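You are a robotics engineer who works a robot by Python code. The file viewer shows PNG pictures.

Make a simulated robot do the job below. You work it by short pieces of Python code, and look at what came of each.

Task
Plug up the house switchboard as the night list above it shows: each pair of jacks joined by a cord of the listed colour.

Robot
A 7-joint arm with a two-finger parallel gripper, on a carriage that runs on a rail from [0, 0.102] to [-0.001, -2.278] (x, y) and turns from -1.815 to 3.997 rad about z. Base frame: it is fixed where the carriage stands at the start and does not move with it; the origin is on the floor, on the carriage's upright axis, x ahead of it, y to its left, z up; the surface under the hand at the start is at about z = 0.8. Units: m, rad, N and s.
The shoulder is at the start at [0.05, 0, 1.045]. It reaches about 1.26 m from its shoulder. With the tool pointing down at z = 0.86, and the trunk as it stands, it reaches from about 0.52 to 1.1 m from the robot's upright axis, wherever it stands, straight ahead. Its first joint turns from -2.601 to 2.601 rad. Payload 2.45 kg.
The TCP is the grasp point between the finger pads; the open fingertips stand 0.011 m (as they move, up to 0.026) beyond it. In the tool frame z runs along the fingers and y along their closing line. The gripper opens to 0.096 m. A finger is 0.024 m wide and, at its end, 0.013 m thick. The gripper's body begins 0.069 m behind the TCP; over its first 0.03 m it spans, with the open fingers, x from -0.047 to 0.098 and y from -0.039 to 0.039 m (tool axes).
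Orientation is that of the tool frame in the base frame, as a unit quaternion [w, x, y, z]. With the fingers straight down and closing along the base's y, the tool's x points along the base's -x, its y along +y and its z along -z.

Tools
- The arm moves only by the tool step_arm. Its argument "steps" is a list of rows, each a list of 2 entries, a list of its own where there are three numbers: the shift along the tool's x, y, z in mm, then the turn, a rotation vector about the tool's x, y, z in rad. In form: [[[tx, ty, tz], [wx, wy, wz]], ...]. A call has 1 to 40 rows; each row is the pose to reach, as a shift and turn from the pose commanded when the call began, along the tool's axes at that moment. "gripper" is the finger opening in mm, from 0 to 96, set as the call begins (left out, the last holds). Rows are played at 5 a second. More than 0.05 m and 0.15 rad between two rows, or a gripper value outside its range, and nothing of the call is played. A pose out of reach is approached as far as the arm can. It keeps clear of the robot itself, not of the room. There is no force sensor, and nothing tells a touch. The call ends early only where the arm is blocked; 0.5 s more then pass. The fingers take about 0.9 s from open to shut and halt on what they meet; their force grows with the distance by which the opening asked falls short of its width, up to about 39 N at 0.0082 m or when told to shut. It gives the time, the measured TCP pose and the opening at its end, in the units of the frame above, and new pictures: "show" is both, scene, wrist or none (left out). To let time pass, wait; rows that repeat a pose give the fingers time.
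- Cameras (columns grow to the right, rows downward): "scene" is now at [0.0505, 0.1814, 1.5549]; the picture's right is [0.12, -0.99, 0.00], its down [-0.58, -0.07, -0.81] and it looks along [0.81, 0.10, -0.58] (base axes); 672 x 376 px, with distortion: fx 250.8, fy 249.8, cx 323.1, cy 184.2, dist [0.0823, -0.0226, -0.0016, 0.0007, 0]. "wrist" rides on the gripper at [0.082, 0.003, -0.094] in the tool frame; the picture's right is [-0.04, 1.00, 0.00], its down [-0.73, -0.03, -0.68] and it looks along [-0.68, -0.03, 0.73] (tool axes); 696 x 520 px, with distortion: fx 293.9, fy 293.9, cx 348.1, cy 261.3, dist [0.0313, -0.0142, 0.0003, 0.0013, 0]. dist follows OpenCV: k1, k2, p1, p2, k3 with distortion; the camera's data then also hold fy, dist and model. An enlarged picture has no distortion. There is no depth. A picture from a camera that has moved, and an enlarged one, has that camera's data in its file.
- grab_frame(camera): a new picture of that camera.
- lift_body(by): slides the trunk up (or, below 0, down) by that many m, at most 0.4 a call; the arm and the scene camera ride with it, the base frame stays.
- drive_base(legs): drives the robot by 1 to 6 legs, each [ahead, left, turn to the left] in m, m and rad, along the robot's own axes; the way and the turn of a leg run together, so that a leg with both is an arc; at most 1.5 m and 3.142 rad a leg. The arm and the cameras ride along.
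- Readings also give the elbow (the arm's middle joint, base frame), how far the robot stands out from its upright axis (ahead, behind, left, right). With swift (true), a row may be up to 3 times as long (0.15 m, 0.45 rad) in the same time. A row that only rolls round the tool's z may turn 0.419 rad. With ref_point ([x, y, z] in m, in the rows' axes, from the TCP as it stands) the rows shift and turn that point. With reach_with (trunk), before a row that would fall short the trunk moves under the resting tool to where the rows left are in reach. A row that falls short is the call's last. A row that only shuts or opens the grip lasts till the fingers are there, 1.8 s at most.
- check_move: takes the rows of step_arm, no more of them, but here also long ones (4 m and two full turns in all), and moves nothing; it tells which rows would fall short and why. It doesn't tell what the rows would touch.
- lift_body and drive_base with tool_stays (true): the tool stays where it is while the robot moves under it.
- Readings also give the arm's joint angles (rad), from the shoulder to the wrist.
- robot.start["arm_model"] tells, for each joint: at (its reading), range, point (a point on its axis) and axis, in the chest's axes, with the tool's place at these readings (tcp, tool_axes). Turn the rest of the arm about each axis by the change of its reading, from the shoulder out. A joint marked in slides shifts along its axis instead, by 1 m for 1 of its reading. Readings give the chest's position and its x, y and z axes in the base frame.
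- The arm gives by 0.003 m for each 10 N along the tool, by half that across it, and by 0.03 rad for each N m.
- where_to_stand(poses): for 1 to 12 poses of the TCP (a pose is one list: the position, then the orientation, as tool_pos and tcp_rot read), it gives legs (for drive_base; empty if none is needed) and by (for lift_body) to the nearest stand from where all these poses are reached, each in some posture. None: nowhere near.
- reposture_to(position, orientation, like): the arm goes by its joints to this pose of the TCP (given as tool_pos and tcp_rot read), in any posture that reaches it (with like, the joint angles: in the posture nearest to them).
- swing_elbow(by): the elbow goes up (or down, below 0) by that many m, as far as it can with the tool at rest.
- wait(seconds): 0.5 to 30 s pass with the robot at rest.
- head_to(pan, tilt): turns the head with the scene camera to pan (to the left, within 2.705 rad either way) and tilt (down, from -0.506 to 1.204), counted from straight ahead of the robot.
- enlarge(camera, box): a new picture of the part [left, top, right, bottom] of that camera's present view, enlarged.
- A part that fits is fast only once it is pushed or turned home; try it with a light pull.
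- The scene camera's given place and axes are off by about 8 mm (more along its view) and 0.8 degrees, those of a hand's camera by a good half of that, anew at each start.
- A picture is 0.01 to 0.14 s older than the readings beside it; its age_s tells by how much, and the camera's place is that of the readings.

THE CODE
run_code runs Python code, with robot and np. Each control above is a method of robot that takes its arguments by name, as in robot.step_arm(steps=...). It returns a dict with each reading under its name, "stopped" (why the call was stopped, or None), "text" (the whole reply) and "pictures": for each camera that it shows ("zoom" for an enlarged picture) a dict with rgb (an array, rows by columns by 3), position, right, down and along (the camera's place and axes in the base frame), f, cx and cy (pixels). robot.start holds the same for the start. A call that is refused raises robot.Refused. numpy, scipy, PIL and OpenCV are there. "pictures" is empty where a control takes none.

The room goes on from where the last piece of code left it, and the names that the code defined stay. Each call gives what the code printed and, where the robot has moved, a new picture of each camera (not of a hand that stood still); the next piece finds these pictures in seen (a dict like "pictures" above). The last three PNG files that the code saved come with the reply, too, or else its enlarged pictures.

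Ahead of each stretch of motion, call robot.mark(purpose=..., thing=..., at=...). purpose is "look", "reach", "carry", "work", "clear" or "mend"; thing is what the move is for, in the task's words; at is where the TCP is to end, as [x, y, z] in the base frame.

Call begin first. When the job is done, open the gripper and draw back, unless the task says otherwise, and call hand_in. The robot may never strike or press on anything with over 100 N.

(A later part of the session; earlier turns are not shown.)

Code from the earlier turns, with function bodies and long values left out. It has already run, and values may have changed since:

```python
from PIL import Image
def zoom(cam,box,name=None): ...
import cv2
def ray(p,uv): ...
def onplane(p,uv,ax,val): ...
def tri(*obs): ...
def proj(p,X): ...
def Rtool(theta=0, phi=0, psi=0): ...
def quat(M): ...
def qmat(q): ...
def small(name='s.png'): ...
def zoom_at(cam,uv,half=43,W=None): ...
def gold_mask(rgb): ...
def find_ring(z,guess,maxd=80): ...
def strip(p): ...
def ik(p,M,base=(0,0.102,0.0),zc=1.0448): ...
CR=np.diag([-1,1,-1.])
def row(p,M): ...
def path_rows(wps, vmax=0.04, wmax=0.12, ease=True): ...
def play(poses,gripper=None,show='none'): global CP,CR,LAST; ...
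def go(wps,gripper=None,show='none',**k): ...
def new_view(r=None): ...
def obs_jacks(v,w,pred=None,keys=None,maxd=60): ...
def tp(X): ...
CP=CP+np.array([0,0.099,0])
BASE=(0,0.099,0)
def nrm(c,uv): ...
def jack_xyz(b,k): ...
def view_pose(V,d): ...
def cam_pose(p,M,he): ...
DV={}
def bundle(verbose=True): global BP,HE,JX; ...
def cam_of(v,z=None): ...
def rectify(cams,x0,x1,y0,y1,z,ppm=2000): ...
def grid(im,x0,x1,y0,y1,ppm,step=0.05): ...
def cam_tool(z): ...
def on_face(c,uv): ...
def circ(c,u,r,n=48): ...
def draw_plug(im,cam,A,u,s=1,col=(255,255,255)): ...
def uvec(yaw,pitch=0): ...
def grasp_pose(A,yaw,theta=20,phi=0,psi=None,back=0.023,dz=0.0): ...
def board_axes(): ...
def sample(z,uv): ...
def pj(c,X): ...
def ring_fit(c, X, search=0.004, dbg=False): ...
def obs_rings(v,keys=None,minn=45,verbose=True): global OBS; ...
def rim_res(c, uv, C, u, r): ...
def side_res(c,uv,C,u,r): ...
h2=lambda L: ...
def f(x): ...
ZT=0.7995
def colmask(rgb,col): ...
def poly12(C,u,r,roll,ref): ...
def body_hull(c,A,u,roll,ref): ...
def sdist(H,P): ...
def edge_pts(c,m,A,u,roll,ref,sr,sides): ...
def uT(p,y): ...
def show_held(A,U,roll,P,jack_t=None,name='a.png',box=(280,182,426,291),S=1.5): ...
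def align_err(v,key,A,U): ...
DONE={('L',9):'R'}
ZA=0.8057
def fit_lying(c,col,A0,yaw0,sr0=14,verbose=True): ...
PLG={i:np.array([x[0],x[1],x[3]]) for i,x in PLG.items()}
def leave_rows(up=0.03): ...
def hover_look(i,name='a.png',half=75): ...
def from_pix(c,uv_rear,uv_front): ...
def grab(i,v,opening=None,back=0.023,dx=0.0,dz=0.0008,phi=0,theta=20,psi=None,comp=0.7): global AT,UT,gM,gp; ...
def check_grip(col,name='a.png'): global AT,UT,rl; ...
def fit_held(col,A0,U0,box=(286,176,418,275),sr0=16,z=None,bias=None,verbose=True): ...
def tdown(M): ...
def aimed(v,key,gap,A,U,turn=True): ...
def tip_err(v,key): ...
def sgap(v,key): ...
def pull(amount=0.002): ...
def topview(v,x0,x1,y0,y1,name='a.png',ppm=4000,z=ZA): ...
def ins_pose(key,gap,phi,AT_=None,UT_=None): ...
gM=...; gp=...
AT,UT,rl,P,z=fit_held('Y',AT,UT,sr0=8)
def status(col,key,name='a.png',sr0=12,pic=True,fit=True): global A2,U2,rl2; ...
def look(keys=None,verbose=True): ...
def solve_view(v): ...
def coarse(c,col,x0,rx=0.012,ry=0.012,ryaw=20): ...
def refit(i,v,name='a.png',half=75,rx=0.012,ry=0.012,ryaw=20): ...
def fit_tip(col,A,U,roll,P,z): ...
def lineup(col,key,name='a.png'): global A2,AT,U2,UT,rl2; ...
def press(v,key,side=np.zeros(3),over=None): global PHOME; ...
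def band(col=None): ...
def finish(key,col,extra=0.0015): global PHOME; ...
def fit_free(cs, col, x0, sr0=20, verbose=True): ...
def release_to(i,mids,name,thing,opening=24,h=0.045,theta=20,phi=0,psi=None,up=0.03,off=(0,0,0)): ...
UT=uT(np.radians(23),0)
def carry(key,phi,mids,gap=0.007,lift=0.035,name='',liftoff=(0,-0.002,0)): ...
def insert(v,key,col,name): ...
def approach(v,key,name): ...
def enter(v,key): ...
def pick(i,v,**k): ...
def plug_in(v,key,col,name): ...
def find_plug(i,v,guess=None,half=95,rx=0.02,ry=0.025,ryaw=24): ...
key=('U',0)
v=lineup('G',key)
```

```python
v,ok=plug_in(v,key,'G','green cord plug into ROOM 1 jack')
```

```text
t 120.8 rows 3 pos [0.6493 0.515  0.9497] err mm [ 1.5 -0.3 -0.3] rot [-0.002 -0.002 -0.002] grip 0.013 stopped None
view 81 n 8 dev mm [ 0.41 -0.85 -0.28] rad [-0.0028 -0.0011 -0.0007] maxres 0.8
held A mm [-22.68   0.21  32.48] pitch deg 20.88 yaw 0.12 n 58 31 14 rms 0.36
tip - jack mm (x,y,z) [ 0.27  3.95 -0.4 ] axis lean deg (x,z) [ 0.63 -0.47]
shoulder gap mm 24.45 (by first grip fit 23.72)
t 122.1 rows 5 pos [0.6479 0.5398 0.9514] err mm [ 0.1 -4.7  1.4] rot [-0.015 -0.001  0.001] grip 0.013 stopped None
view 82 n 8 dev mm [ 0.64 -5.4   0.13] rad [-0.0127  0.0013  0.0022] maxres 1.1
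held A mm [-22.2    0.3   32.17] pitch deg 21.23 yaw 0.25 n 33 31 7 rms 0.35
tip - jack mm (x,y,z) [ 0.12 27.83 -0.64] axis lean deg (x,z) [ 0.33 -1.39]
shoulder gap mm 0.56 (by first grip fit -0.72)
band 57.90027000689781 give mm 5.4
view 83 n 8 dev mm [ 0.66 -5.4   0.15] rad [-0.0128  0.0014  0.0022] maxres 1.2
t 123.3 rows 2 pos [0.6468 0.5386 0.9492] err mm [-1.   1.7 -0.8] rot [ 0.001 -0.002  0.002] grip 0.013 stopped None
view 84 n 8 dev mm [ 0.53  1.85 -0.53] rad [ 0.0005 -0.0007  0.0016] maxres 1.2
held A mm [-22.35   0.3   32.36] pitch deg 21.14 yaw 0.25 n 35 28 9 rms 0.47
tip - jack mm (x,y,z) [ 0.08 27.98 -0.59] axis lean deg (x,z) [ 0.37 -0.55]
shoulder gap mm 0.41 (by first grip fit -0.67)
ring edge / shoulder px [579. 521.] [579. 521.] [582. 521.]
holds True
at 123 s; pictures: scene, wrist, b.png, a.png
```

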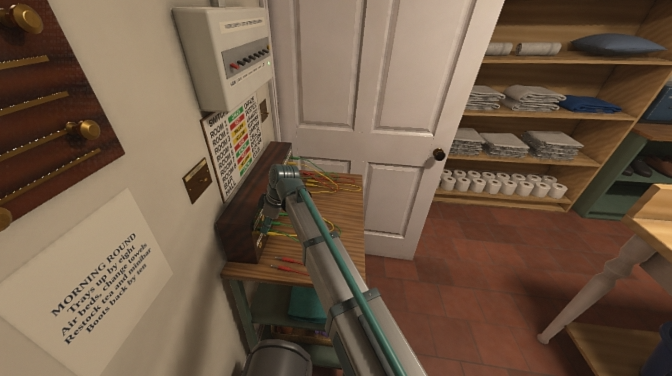

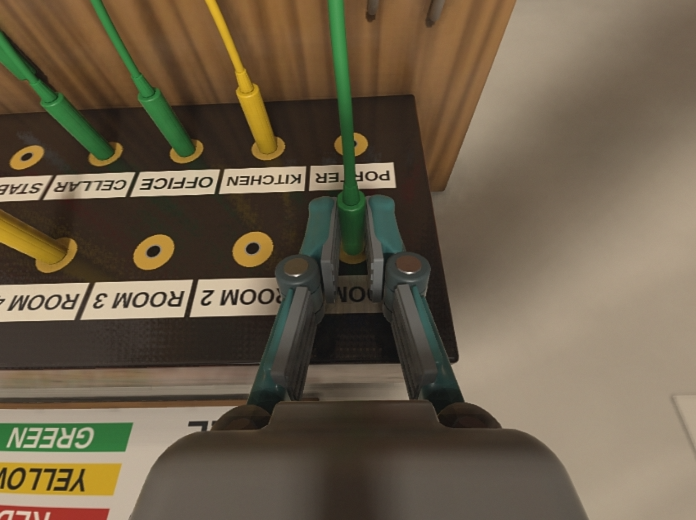

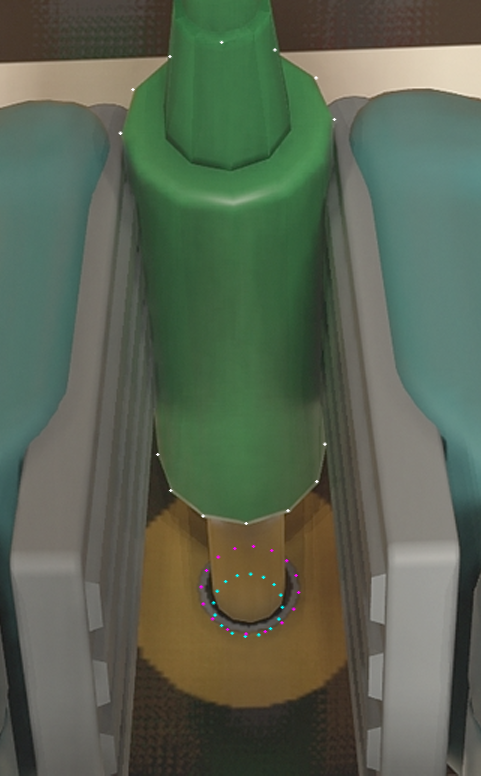

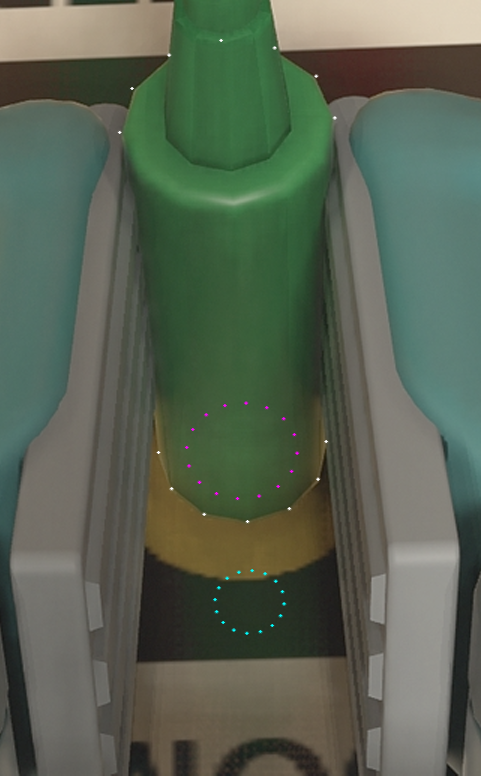

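```python
r=release_to(2,[(np.array([0.603,0.47,0.955]),Rtool(20,3,-5))],'green cord plug in ROOM 1 jack','red cord plug',opening=22,h=0.04,phi=3,off=(-0.014,0,0),up=0.03)
v=look(verbose=False);sc=refit(2,v)
zs=zoom('scene',[240,190,350,280],'b.png')
```

```text
t 124.9 rows 1 pos [0.6483 0.5369 0.9495] err mm [ 0.5 -0.  -0.5] rot [ 0.002 -0.004  0.001] grip 0.0214 stopped None
Lmax 0.7077
t 126.9 rows 7 pos [0.6082 0.4486 0.8644] err mm [ 0.9  2.  -2.3] rot [ 0.004  0.003 -0.001] grip 0.0214 stopped None
view 85 n 8 dev mm [ 1.86  1.19 -1.78] rad [ 0.0032  0.0028 -0.001 ] maxres 1.1
2 score 0.98 R A [0.6305 0.4896] yaw -8.0 n 21 13 49 med 0.67 mean 0.42
at 127 s; pictures: scene, wrist, a.png, b.png
```

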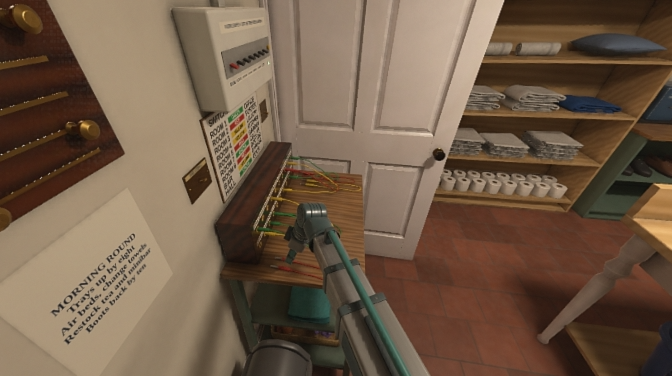

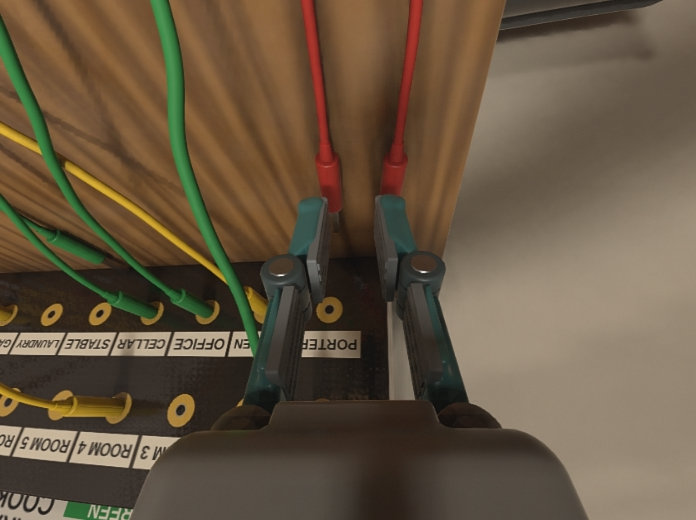

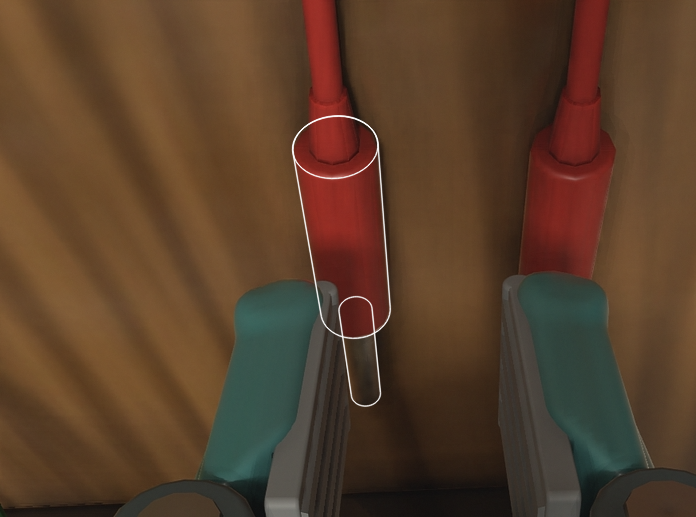

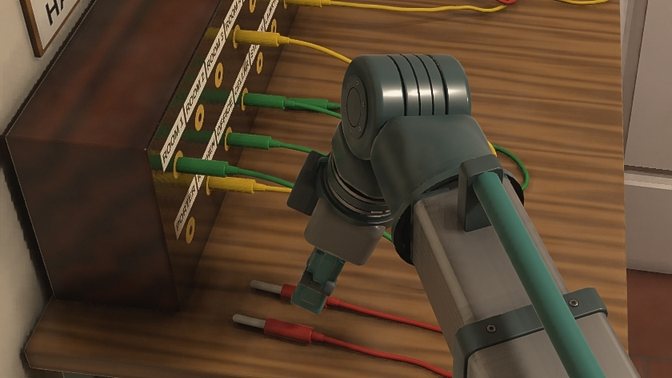

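```python
def grab(i,v,opening=None,back=0.023,dx=0.0,dz=0.0008,phi=0,theta=20,psi=None,comp=0.5,pre=0.016):
    global AT,UT,gp,gM
    gp,gM,s=grasp_pose(PLG[i],PLG[i][2],theta=theta,phi=phi,psi=psi,back=back,dz=dz)
    cmd=gp+[dx,0,0]-comp*DV[v][:3]*[1,1,0]
    poses=path_rows([(cmd-pre*gM[:,2],gM,0.016),(cmd,gM,0.012)])
    r=play(poses,gripper=opening)
    r=play([(cmd,gM)],gripper=0,show='wrist')
    u=uvec(PLG[i][2] if psi is None else np.radians(psi))
    G=np.array([PLG[i][0],PLG[i][1],ZA])-back*uvec(PLG[i][2])
    AT=gM.T@(G+back*u-gp);AT[1]=0.0003;UT=gM.T@u
    return r
v=pick(2,v,back=0.022,phi=3,pre=0.024,dz=0.0005)
key=('L',0)
r=carry(key,40,[(np.array([0.622,0.475,0.868]),Rtool(20,28,-3))],lift=0.02,liftoff=(-0.002,0,0),name='red cord plug to PORTER jack')
v=lineup('R',key)
```

```text
t 128.5 rows 5 pos [0.6241 0.4602 0.8287] err mm [-0.   1.1 -0.2] rot [ 0.003  0.005 -0.002] grip 0.0214 stopped None
t 129.2 rows 1 pos [0.6234 0.4613 0.8298] err mm [-0.7  2.2  0.9] rot [ 0.003  0.005 -0.002] grip 0.0129 stopped None
view 86 n 6 dev mm [-0.36  1.57  0.13] rad [ 0.0022  0.0045 -0.0023] maxres 1.0
expected [-20.57   0.3   32.17]
held A mm [-19.92   0.09  31.96] pitch deg 20.61 yaw 0.07 n 58 31 13 rms 0.30
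held A mm [-19.95   0.09  31.99] pitch deg 20.56 yaw 0.06 n 58 31 12 rms 0.39
plug front [0.629  0.49   0.8058] axis [ 0.1414  0.9899 -0.0083]
Lmax 0.6225
t 131.6 rows 10 pos [0.6345 0.5074 0.8652] err mm [ 0.2  1.2 -1.8] rot [ 0.002 -0.002 -0.004] grip 0.0129 stopped None
view 87 n 15 dev mm [-0.48 -0.38 -1.14] rad [ 0.0026 -0.0007 -0.0025] maxres 1.4
held A mm [-19.97   0.42  32.41] pitch deg 21.01 yaw 0.65 n 53 31 7 rms 0.24
tip edge off 5.9 px (sd 0.5) -> 3.2; A [-19.83   0.38  31.98] pitch 20.72 yaw 0.58
tip - jack mm (x,y,z) [-0.23 -7.49 -1.35] axis lean deg (x,z) [-0.15 -0.31]
aim err [-0.68 -7.49 -0.81]
at 132 s; pictures: scene, wrist, c.png, a.png
```

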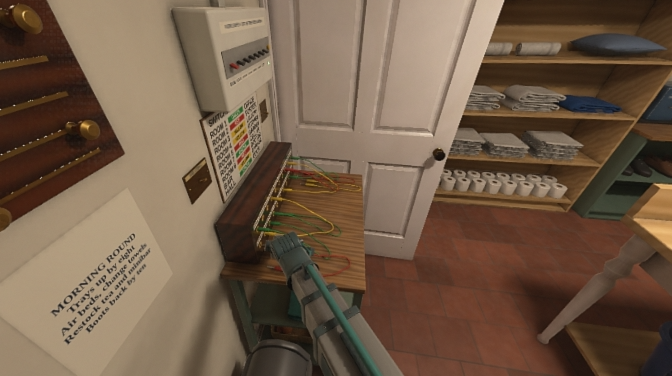

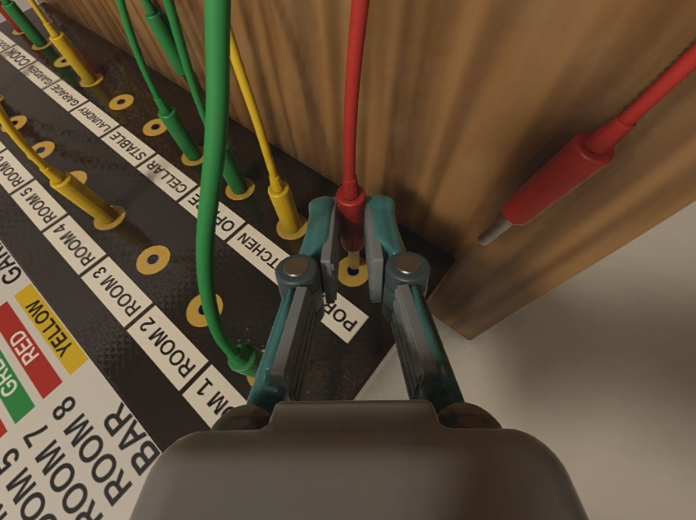

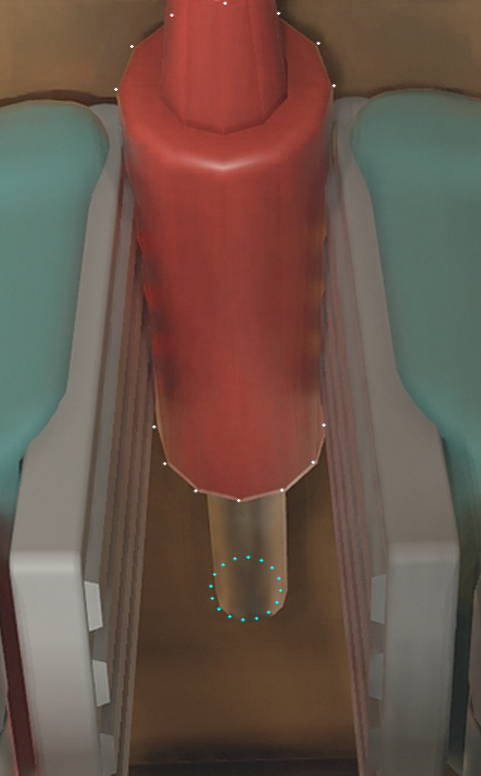

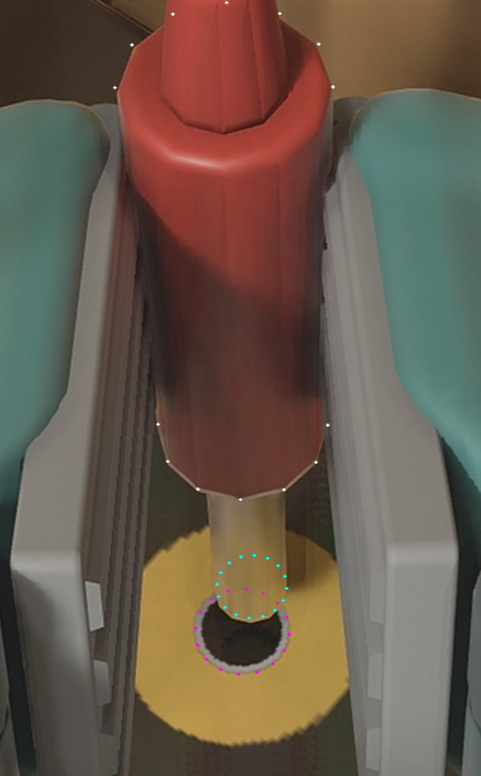

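```python
v,ok=plug_in(v,key,'R','red cord plug into PORTER jack')
ZSC=zoom('scene',[280,150,372,205]);ZSC2=zoom('scene',[260,190,372,260])
Image.fromarray(cv2.resize(ZSC['rgb'],None,fx=2,fy=2,interpolation=cv2.INTER_CUBIC)).save('b.png')
Image.fromarray(cv2.resize(ZSC2['rgb'],None,fx=1.5,fy=1.5,interpolation=cv2.INTER_CUBIC)).save('c.png')
```

```text
t 132.6 rows 3 pos [0.6361 0.5186 0.8665] err mm [ 1.4 -0.6 -1.3] rot [ 0.004 -0.002 -0.   ] grip 0.0129 stopped None
view 88 n 11 dev mm [ 0.25 -0.84 -1.53] rad [ 0.0041 -0.0003 -0.0005] maxres 2.0
held A mm [-19.33   0.46  31.49] pitch deg 21.11 yaw 0.61 n 47 31 5 rms 0.24
tip - jack mm (x,y,z) [ 0.63  4.46 -0.84] axis lean deg (x,z) [-0.04 -0.54]
shoulder gap mm 23.94 (by first grip fit 23.30)
t 133.9 rows 5 pos [0.6337 0.5417 0.8664] err mm [-1.  -6.2 -1.4] rot [-0.01   0.003 -0.009] grip 0.0129 stopped None
view 89 n 11 dev mm [-0.44 -6.28 -0.54] rad [-0.0101  0.0036 -0.0074] maxres 2.3
held A mm [-19.88   0.27  31.93] pitch deg 20.37 yaw 0.34 n 52 31 5 rms 0.33
tip - jack mm (x,y,z) [ 0.43 28.06 -0.41] axis lean deg (x,z) [ 0.09 -0.62]
shoulder gap mm 0.34 (by first grip fit 0.37)
band 58.40761226971455 give mm 6.3
t 134.4 rows 1 pos [0.6336 0.5417 0.8665] err mm [-1.1 -7.7 -1.3] rot [-0.009  0.003 -0.012] grip 0.0129 stopped None
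moved [-0.1  0.   0.1]
view 90 n 11 dev mm [-0.51 -7.73 -0.52] rad [-0.0108  0.0035 -0.0091] maxres 2.6
t 135.2 rows 2 pos [0.6338 0.5414 0.8662] err mm [-0.9  2.  -1.6] rot [-0.001  0.001  0.   ] grip 0.0129 stopped None
view 91 n 11 dev mm [-0.37  1.96 -0.71] rad [-0.0015  0.0007 -0.001 ] maxres 2.5
held A mm [-19.66   0.25  31.95] pitch deg 20.99 yaw 0.30 n 52 31 5 rms 0.30
tip - jack mm (x,y,z) [ 0.46 27.91 -0.33] axis lean deg (x,z) [ 0.15 -0.57]
shoulder gap mm 0.48 (by first grip fit 0.32)
ring edge / shoulder px [558. 500.] [558. 500.] [556. 498.]
holds True
at 135 s; pictures: scene, wrist, a.png, b.png, c.png
```

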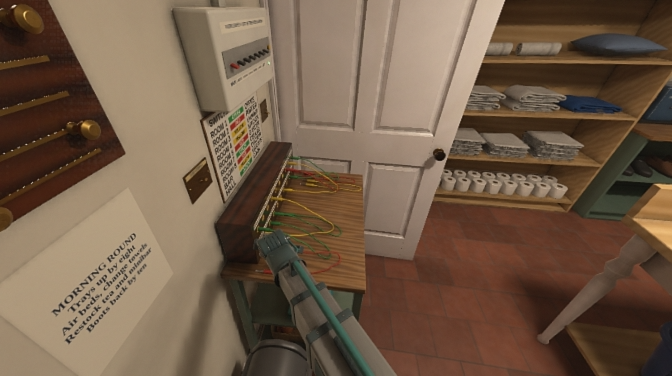

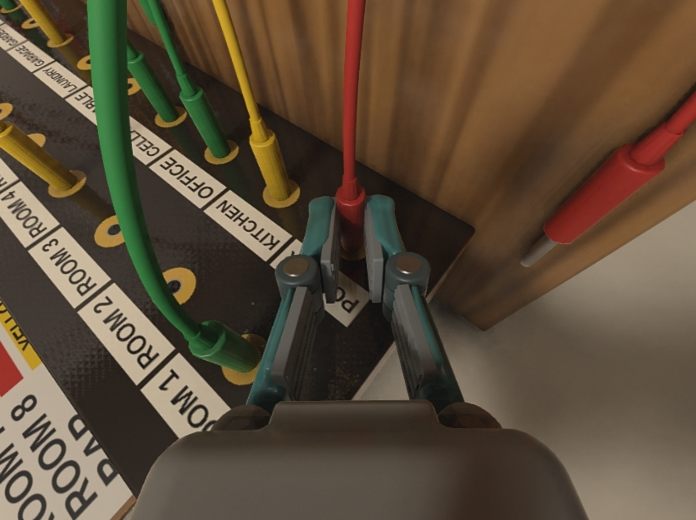

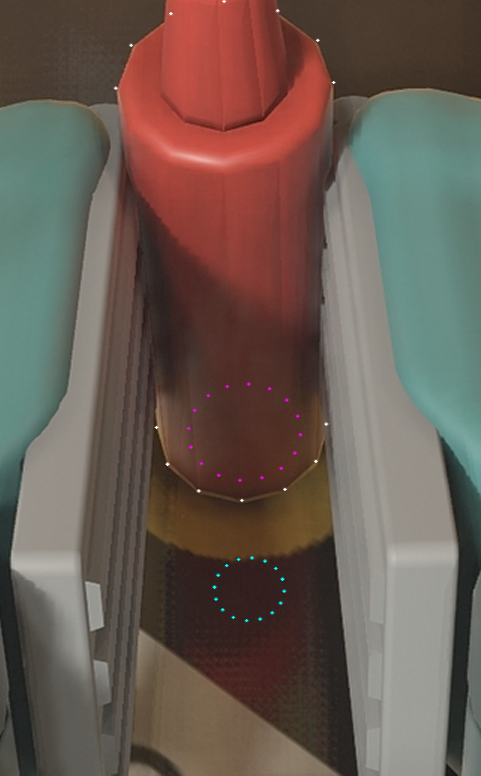

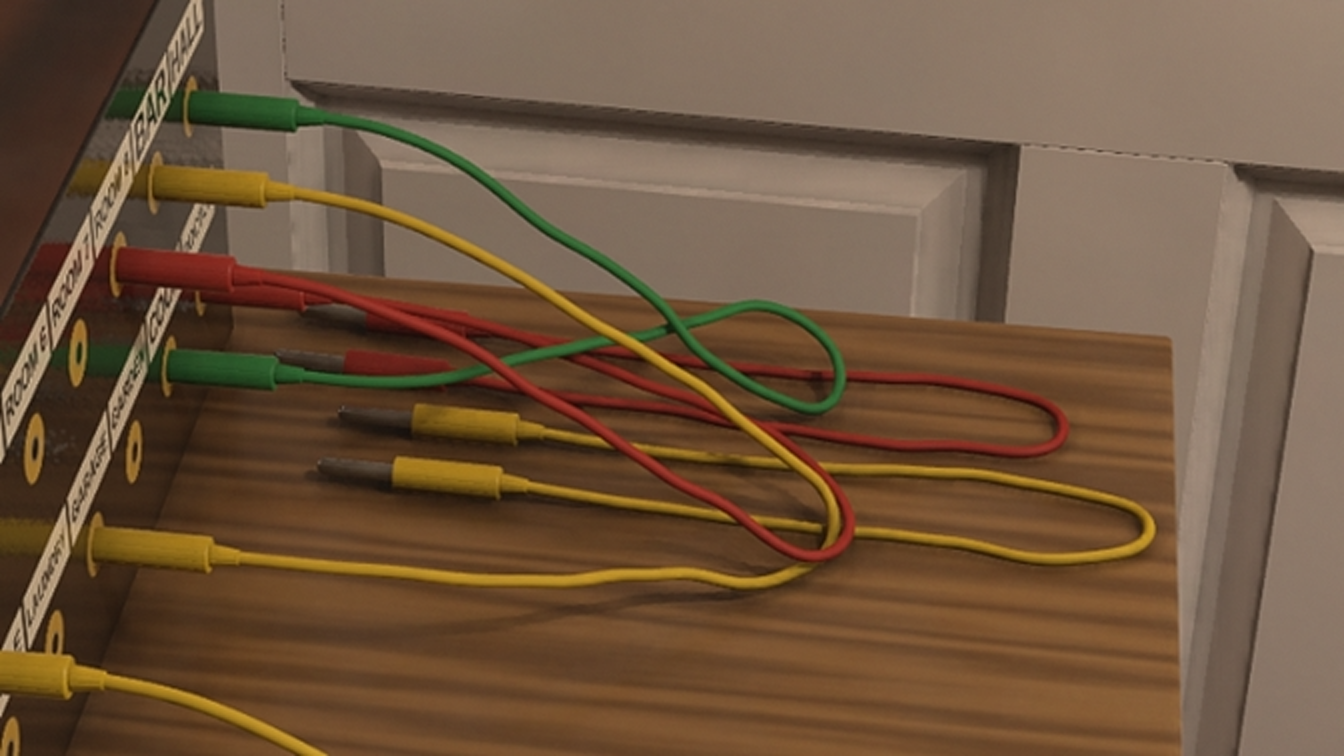

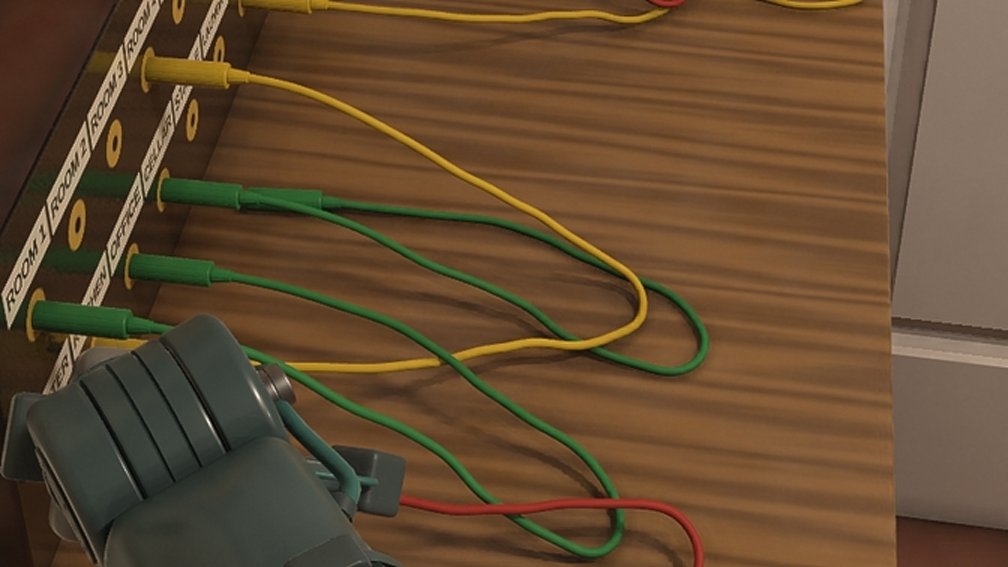

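```python
z=zoom('wrist',[500,110,696,280]);c=cam_of(v,z)
A,yw=from_pix(dict(cam_of(v)),(647,160),(558,230));print(A,np.degrees(yw))
sc,x0=coarse(c,'R',np.array([A[0],A[1],yw]),0.008,0.01,12);x=fit_lying(c,'R',x0,x0[2],sr0=20);PLG[1]=x[:3]
r=release_to(1,[],'red cord plug in PORTER jack','other red cord plug',opening=23,h=0.04,up=0.03)
v=look(verbose=False);sc=refit(1,v)
```

```text
[0.5735 0.5407 0.8057] -3.0342896004001156
R A [0.5729 0.5406] yaw 0.2 n 44 21 109 med 0.36 mean -0.16
t 136.0 rows 1 pos [0.6355 0.5405 0.8678] err mm [0.8 1.1 0. ] rot [0.    0.003 0.001] grip 0.0223 stopped None
Lmax 0.6159
t 138.7 rows 11 pos [0.5742 0.4985 0.8668] err mm [1.2 1.7 0.8] rot [ 0.002  0.002 -0.005] grip 0.0223 stopped None
view 92 n 5 dev mm [ 0.48  0.87 -0.32] rad [ 0.0019  0.0025 -0.0059] maxres 0.6
1 score 1.00 R A [0.5732 0.5408] yaw -0.1 n 30 13 56 med 0.32 mean -0.25
at 139 s; pictures: scene, wrist, a.png
```

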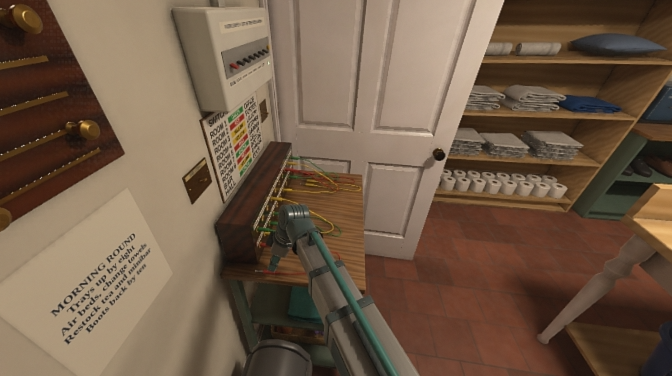

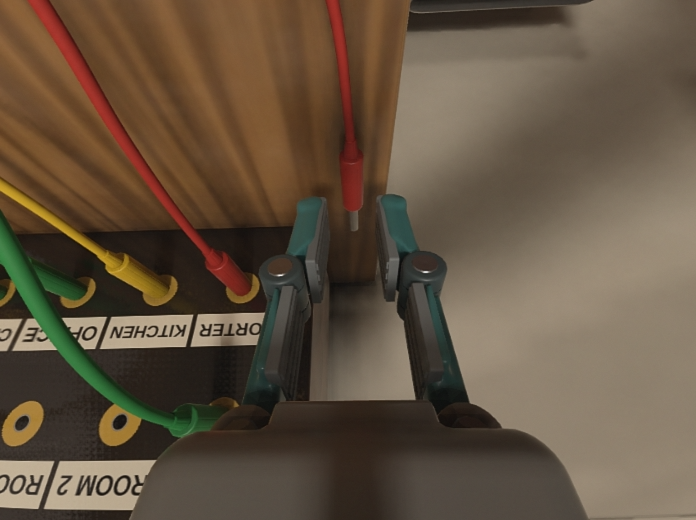

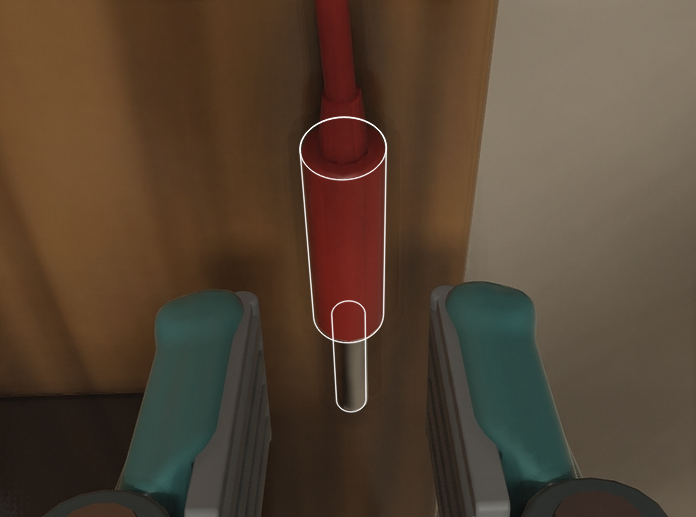

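```python
v=pick(1,v,back=0.022)
key=('U',1)
r=carry(key,0,[(np.array([0.595,0.48,0.965]),Rtool(20,0,0)),(np.array([0.675,0.484,0.982]),Rtool(20,0,0))],lift=0.04,liftoff=(0,-0.012,0),name='red cord plug to ROOM 2 jack')
v=lineup('R',key)
```

```text
t 139.9 rows 4 pos [0.5716 0.5123 0.829 ] err mm [-1.2  2.1  0.6] rot [0.002 0.002 0.001] grip 0.0223 stopped None
t 141.1 rows 1 pos [0.5716 0.5123 0.8288] err mm [-1.2  2.1  0.4] rot [ 0.003 -0.002 -0.005] grip 0.0128 stopped None
view 93 n 3 dev mm [-0.29  0.98 -0.15] rad [ 0.0028  0.0004 -0.0051] maxres 0.6
expected [-20.57   0.3   31.61]
held A mm [-21.     0.02  32.77] pitch deg 19.92 yaw -0.01 n 57 29 14 rms 0.54
held A mm [-20.91   0.03  32.67] pitch deg 20.02 yaw -0.02 n 57 29 14 rms 0.57
plug front [0.5727 0.5421 0.8048] axis [0.0079 1.     0.0024]
Lmax 0.7628
t 143.6 rows 10 pos [0.7049 0.5067 0.9502] err mm [ 0.3  1.4 -0.6] rot [ 0.003 -0.002 -0.008] grip 0.0128 stopped None
view 94 n 12 dev mm [ 0.78  0.42 -0.99] rad [ 0.0009  0.0012 -0.0061] maxres 1.8
held A mm [-19.16   0.18  30.75] pitch deg 21.46 yaw 0.14 n 58 32 12 rms 0.34
tip edge off 5.8 px (sd 0.7) -> 0.5; A [-20.52   0.2   32.11] pitch 20.02 yaw 0.22
tip - jack mm (x,y,z) [ 0.82 -7.11 -0.65] axis lean deg (x,z) [0.11 0.05]
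aim err [ 0.82 -7.11  0.05]
at 144 s; pictures: scene, wrist, c.png, a.png
```

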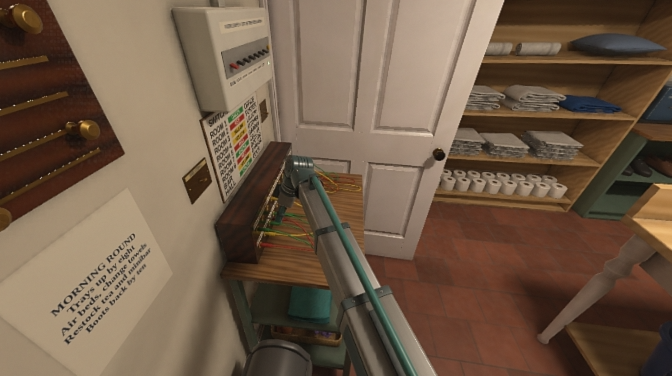

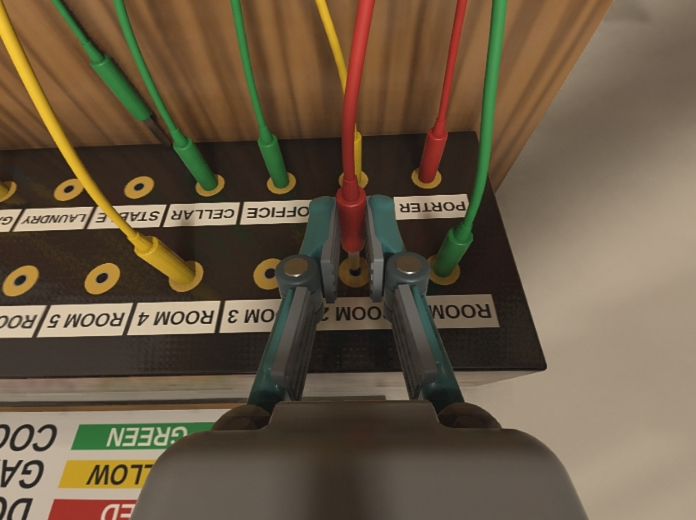

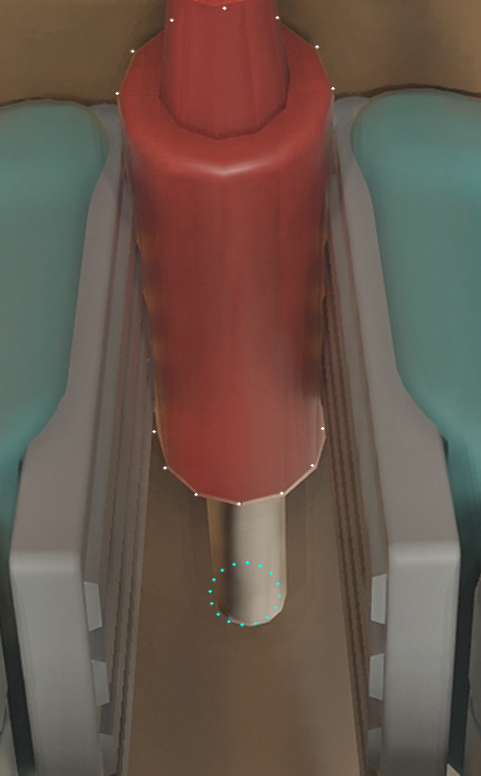

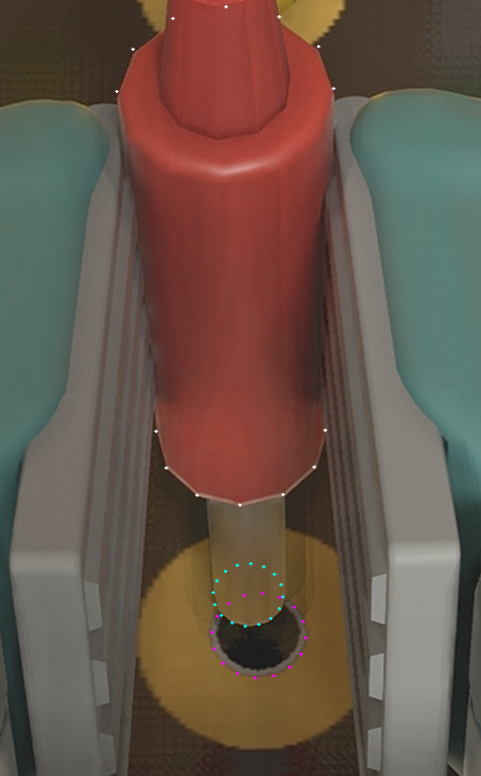

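```python
v,ok=plug_in(v,key,'R','red cord plug into ROOM 2 jack')
print(DONE)
```

```text
t 144.9 rows 3 pos [0.7052 0.5193 0.9502] err mm [ 1.7  1.4 -0.5] rot [-0.001 -0.001 -0.005] grip 0.0128 stopped None
view 95 n 10 dev mm [ 1.17  0.88 -0.64] rad [-0.0008 -0.0004 -0.0034] maxres 0.9
held A mm [-20.97   0.15  32.74] pitch deg 20.36 yaw 0.14 n 57 30 14 rms 0.35
tip - jack mm (x,y,z) [ 0.07  6.56 -1.06] axis lean deg (x,z) [ 0.04 -0.39]
shoulder gap mm 21.84 (by first grip fit 22.47)
t 146.4 rows 5 pos [0.7044 0.5408 0.9503] err mm [ 0.9 -5.7 -0.4] rot [-0.01  -0.001 -0.004] grip 0.0128 stopped None
view 96 n 10 dev mm [ 1.36 -4.54 -0.14] rad [-0.0116 -0.0009 -0.0034] maxres 1.7
held A mm [-19.64   0.38  31.14] pitch deg 20.86 yaw 0.41 n 54 31 10 rms 0.33
tip - jack mm (x,y,z) [-0.1  27.67 -0.38] axis lean deg (x,z) [-0.23 -1.5 ]
shoulder gap mm 0.72 (by first grip fit -0.43)
band 55.09779595799495 give mm 4.5
view 97 n 10 dev mm [ 1.37 -4.54 -0.13] rad [-0.0117 -0.0008 -0.0034] maxres 3.1
t 147.1 rows 2 pos [0.7043 0.5406 0.9499] err mm [ 0.8  0.9 -0.8] rot [-0.001 -0.003 -0.005] grip 0.0128 stopped None
view 98 n 10 dev mm [ 1.3   1.98 -0.52] rad [-0.003  -0.0021 -0.0035] maxres 3.9
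held A mm [-19.78   0.36  31.29] pitch deg 20.75 yaw 0.39 n 51 31 11 rms 0.32
tip - jack mm (x,y,z) [-0.1  27.84 -0.29] axis lean deg (x,z) [-0.2 -0.9]
shoulder gap mm 0.56 (by first grip fit -0.42)
ring edge / shoulder px [560. 504.] [560. 504.] [561. 504.]
holds True
{('L', 9): 'R', ('L', 8): 'G', ('U', 9): 'G', ('U', 8): 'Y', ('L', 6): 'Y', ('U', 7): 'R', ('L', 3): 'G', ('U', 3): 'Y', ('L', 2): 'G', ('L', 1): 'Y', ('U', 0): 'G', ('L', 0): 'R', ('U', 1): 'R'}
at 147 s; pictures: scene, wrist, b.png, a.png
```

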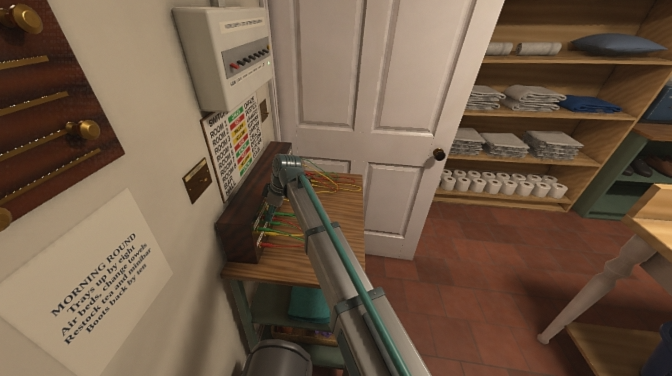

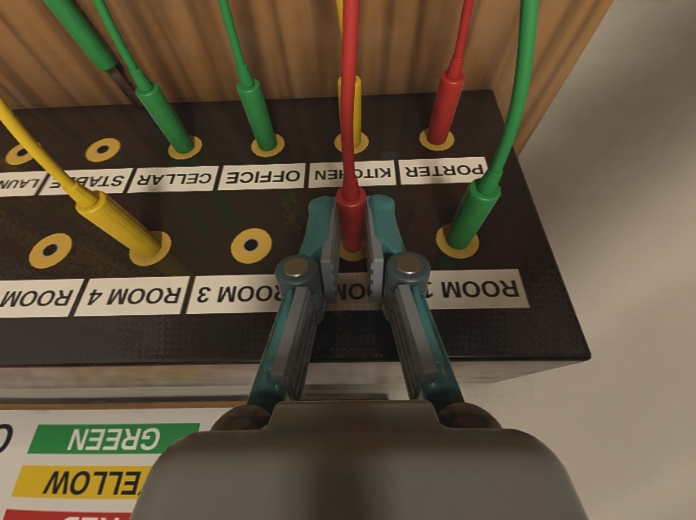

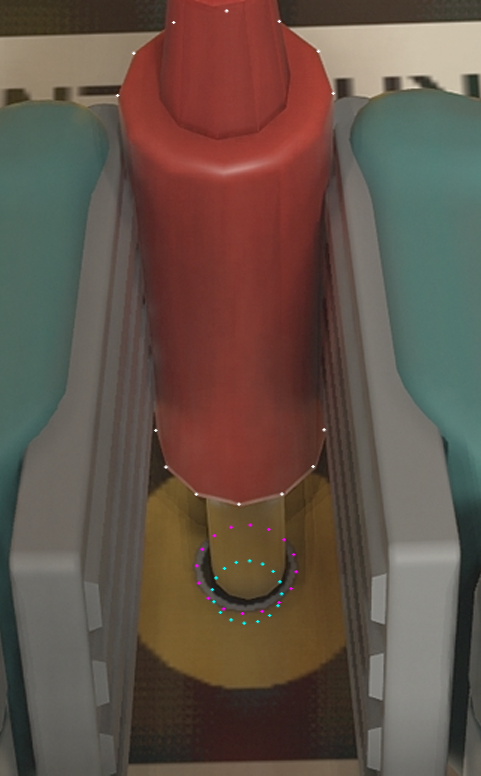

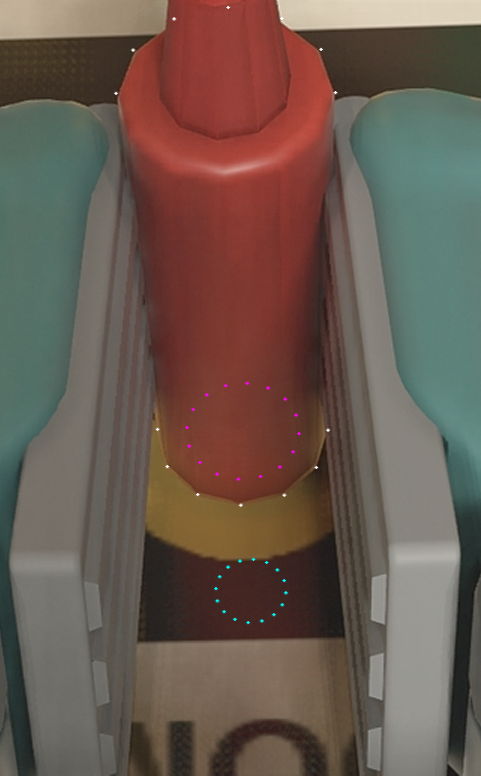

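```python
def pinch_pose(xy,theta,psi,dz=-0.0006,phi=0):
    M=Rtool(theta,phi,psi)
    low=min((M@np.array([sx*0.012,sy,0.0258]))[2] for sx in (-1,1) for sy in (-0.008,0.008))
    # put the part of the pads that is nearest the table on the cord
    c=M@np.array([0.003 if theta<12 else 0.007,0,0.0245])
    return np.array([xy[0]-c[0],xy[1]-c[1],ZT-low+dz]),M
qp,qM=pinch_pose((1.087,0.262),9,-5);print(qp,ik(qp,qM,BASE))
hov=qp-0.045*qM[:,2]
robot.mark(purpose='clear',thing='red cord plug in ROOM 2 jack',at=list(map(float,leave_rows()[0])))
r=play([(CP,CR)],gripper=24)
poses=path_rows([leave_rows(),(np.array([0.80,0.44,1.01]),Rtool(17,0,0)),(hov+[-0.02,0.0,0.045],qM),(hov,qM,0.03)],vmax=0.046)
print(max(ik(p,M,BASE)['L'] for p,M in poses))
robot.mark(purpose='reach',thing='loop of the far yellow cord',at=list(map(float,qp)))
r=play(poses,show='wrist')
v=look(verbose=False)
topview(v,1.0,1.24,0.2,0.42,'a.png',ppm=3000,z=0.802)
```

```text
[1.0869 0.2611 0.8263] {'L': np.float64(1.0419), 'q1': np.float64(-0.124), 'q2': np.float64(1.566), 'q5': np.float64(0.154), 'q6': np.float64(-1.534)}
t 147.9 rows 1 pos [0.7028 0.5405 0.9507] err mm [-0.7  0.8 -0. ] rot [ 0.    -0.002 -0.004] grip 0.0233 stopped None
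1.0412
t 151.9 rows 17 pos [1.0847 0.2543 0.8697] err mm [-1.6  0.2 -1. ] rot [ 0.003  0.003 -0.006] grip 0.0233 stopped None
view 99 n 7 dev mm [ 0.28 -0.14 -0.52] rad [ 0.0026  0.0023 -0.0063] maxres 0.5
at 152 s; pictures: scene, wrist, a.png
```

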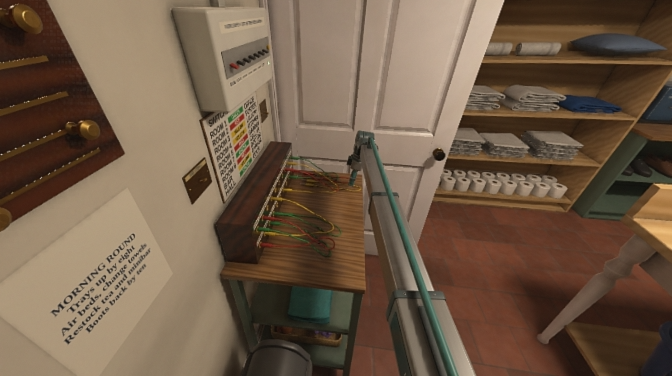

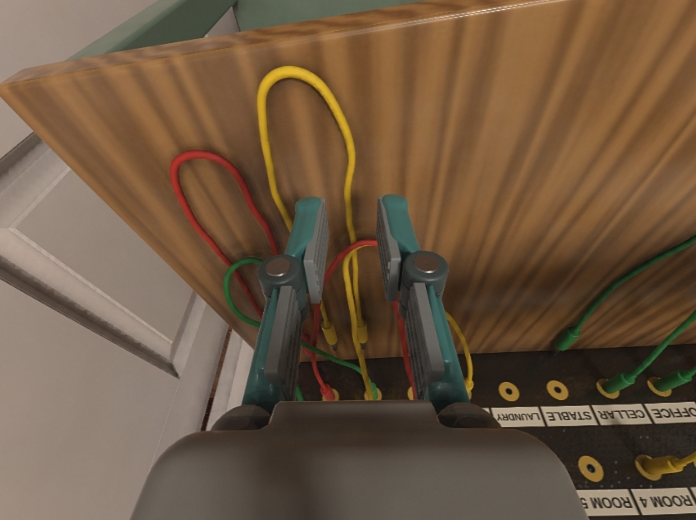

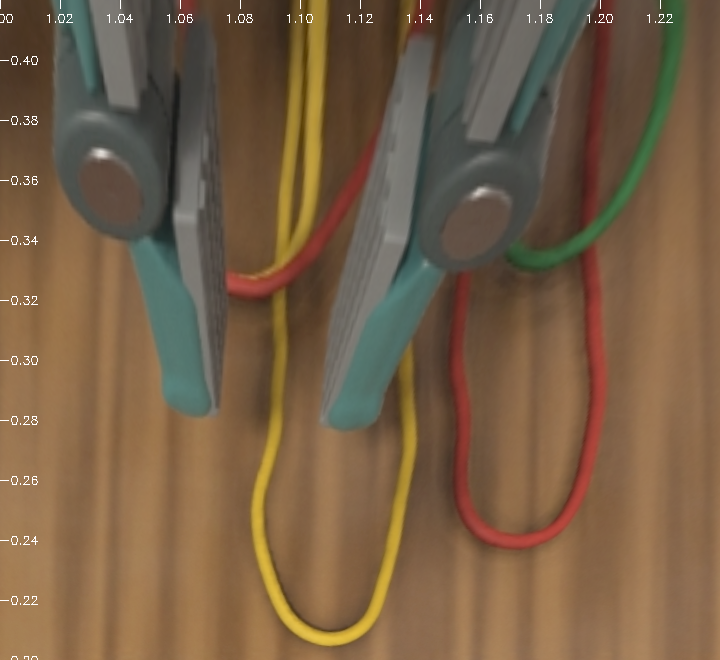

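```python
qp,qM=pinch_pose((1.0885,0.263),9,-10);print(ik(qp,qM,BASE))
r=go([(qp-0.014*qM[:,2],qM,0.02),(qp,qM,0.01)],gripper=18)
r=play([(qp,qM)],gripper=0,show='wrist')
z=zoom('wrist',[280,160,426,269],'a.png')
```

```text
{'L': np.float64(1.0406), 'q1': np.float64(-0.125), 'q2': np.float64(1.566), 'q5': np.float64(0.15), 'q6': np.float64(-1.52)}
t 153.0 rows 4 pos [1.087  0.2613 0.827 ] err mm [-1.3 -0.8  0.7] rot [ 0.002 -0.001 -0.002] grip 0.0179 stopped None
t 154.2 rows 1 pos [1.0866 0.2616 0.8266] err mm [-1.7 -0.5  0.3] rot [-0.001 -0.    -0.002] grip 0.003 stopped None
at 154 s; pictures: scene, wrist, a.png
```

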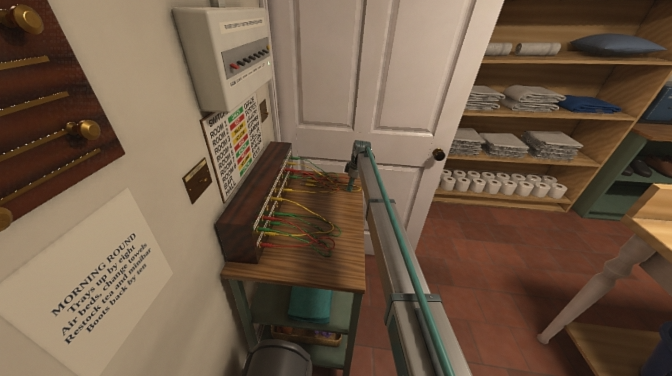

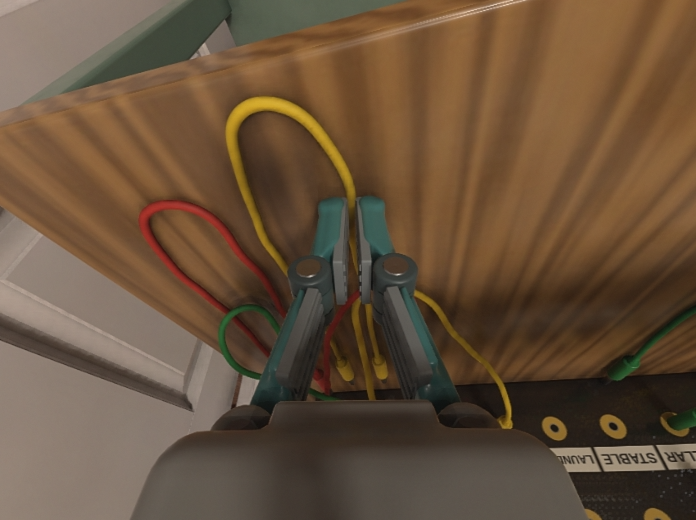

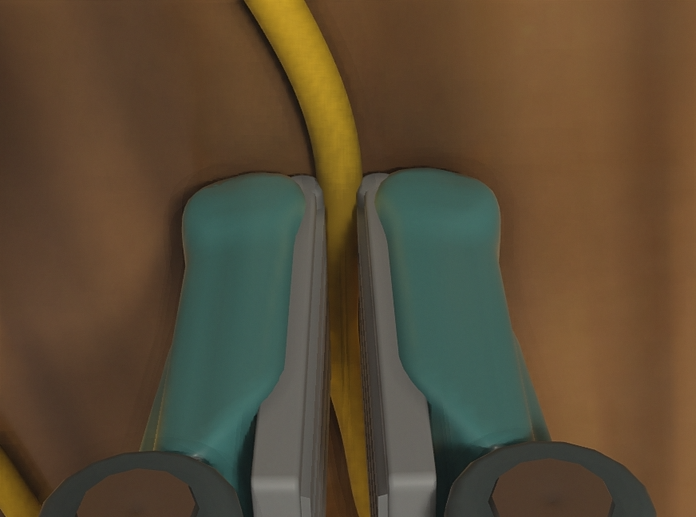

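```python
zq=qp[2]+0.006
wps=[(np.array([1.07,0.245,zq]),Rtool(9,0,-14),0.018),(np.array([1.0,0.222,zq]),Rtool(9,0,-28),0.026),(np.array([0.91,0.222,zq]),Rtool(9,0,-46),0.026)]
robot.mark(purpose='carry',thing='far yellow cord, drawn into reach',at=[0.73,0.235,float(zq)])
r=go(wps,show='wrist')
zs=zoom('scene',[270,150,380,235],'b.png')
```

```text
t 156.6 rows 9 pos [0.9091 0.2215 0.8313] err mm [-0.9 -0.5 -1. ] rot [-0.     0.004 -0.   ] grip 0.003 stopped None
at 157 s; pictures: scene, wrist, b.png
```

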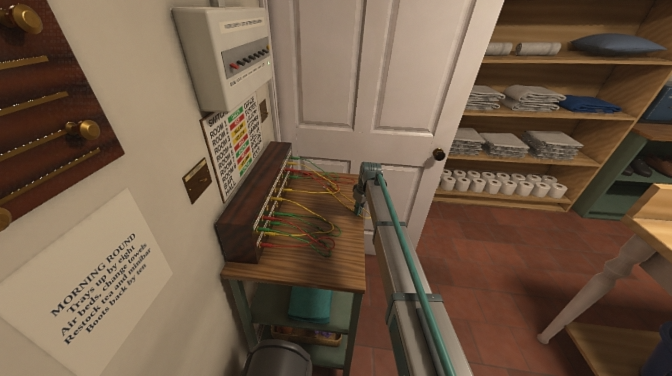

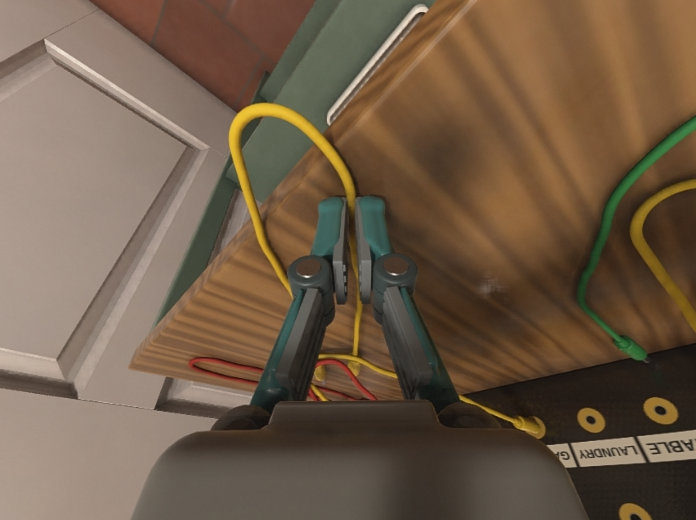

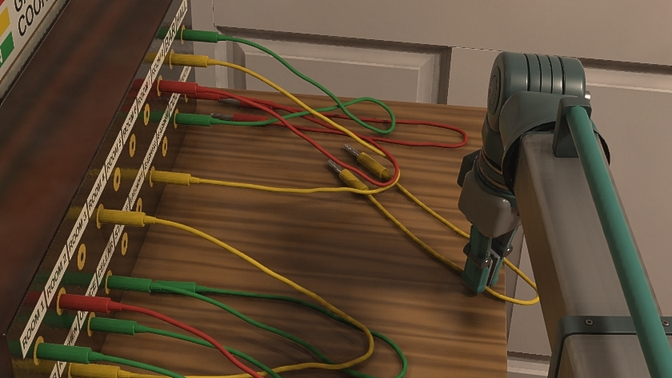

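```python
wps=[(np.array([0.83,0.226,zq]),Rtool(9,0,-59),0.024),(np.array([0.735,0.238,zq]),Rtool(9,0,-71),0.026)]
r=go(wps,show='wrist')
zs=zoom('scene',[270,155,390,265],'b.png')
zz=zoom('wrist',[270,290,430,410],'a.png')
```

```text
t 159.1 rows 9 pos [0.7336 0.2378 0.832 ] err mm [-1.4 -0.2 -0.3] rot [ 0.     0.001 -0.005] grip 0.0027 stopped None
at 159 s; pictures: scene, wrist, b.png, a.png
```

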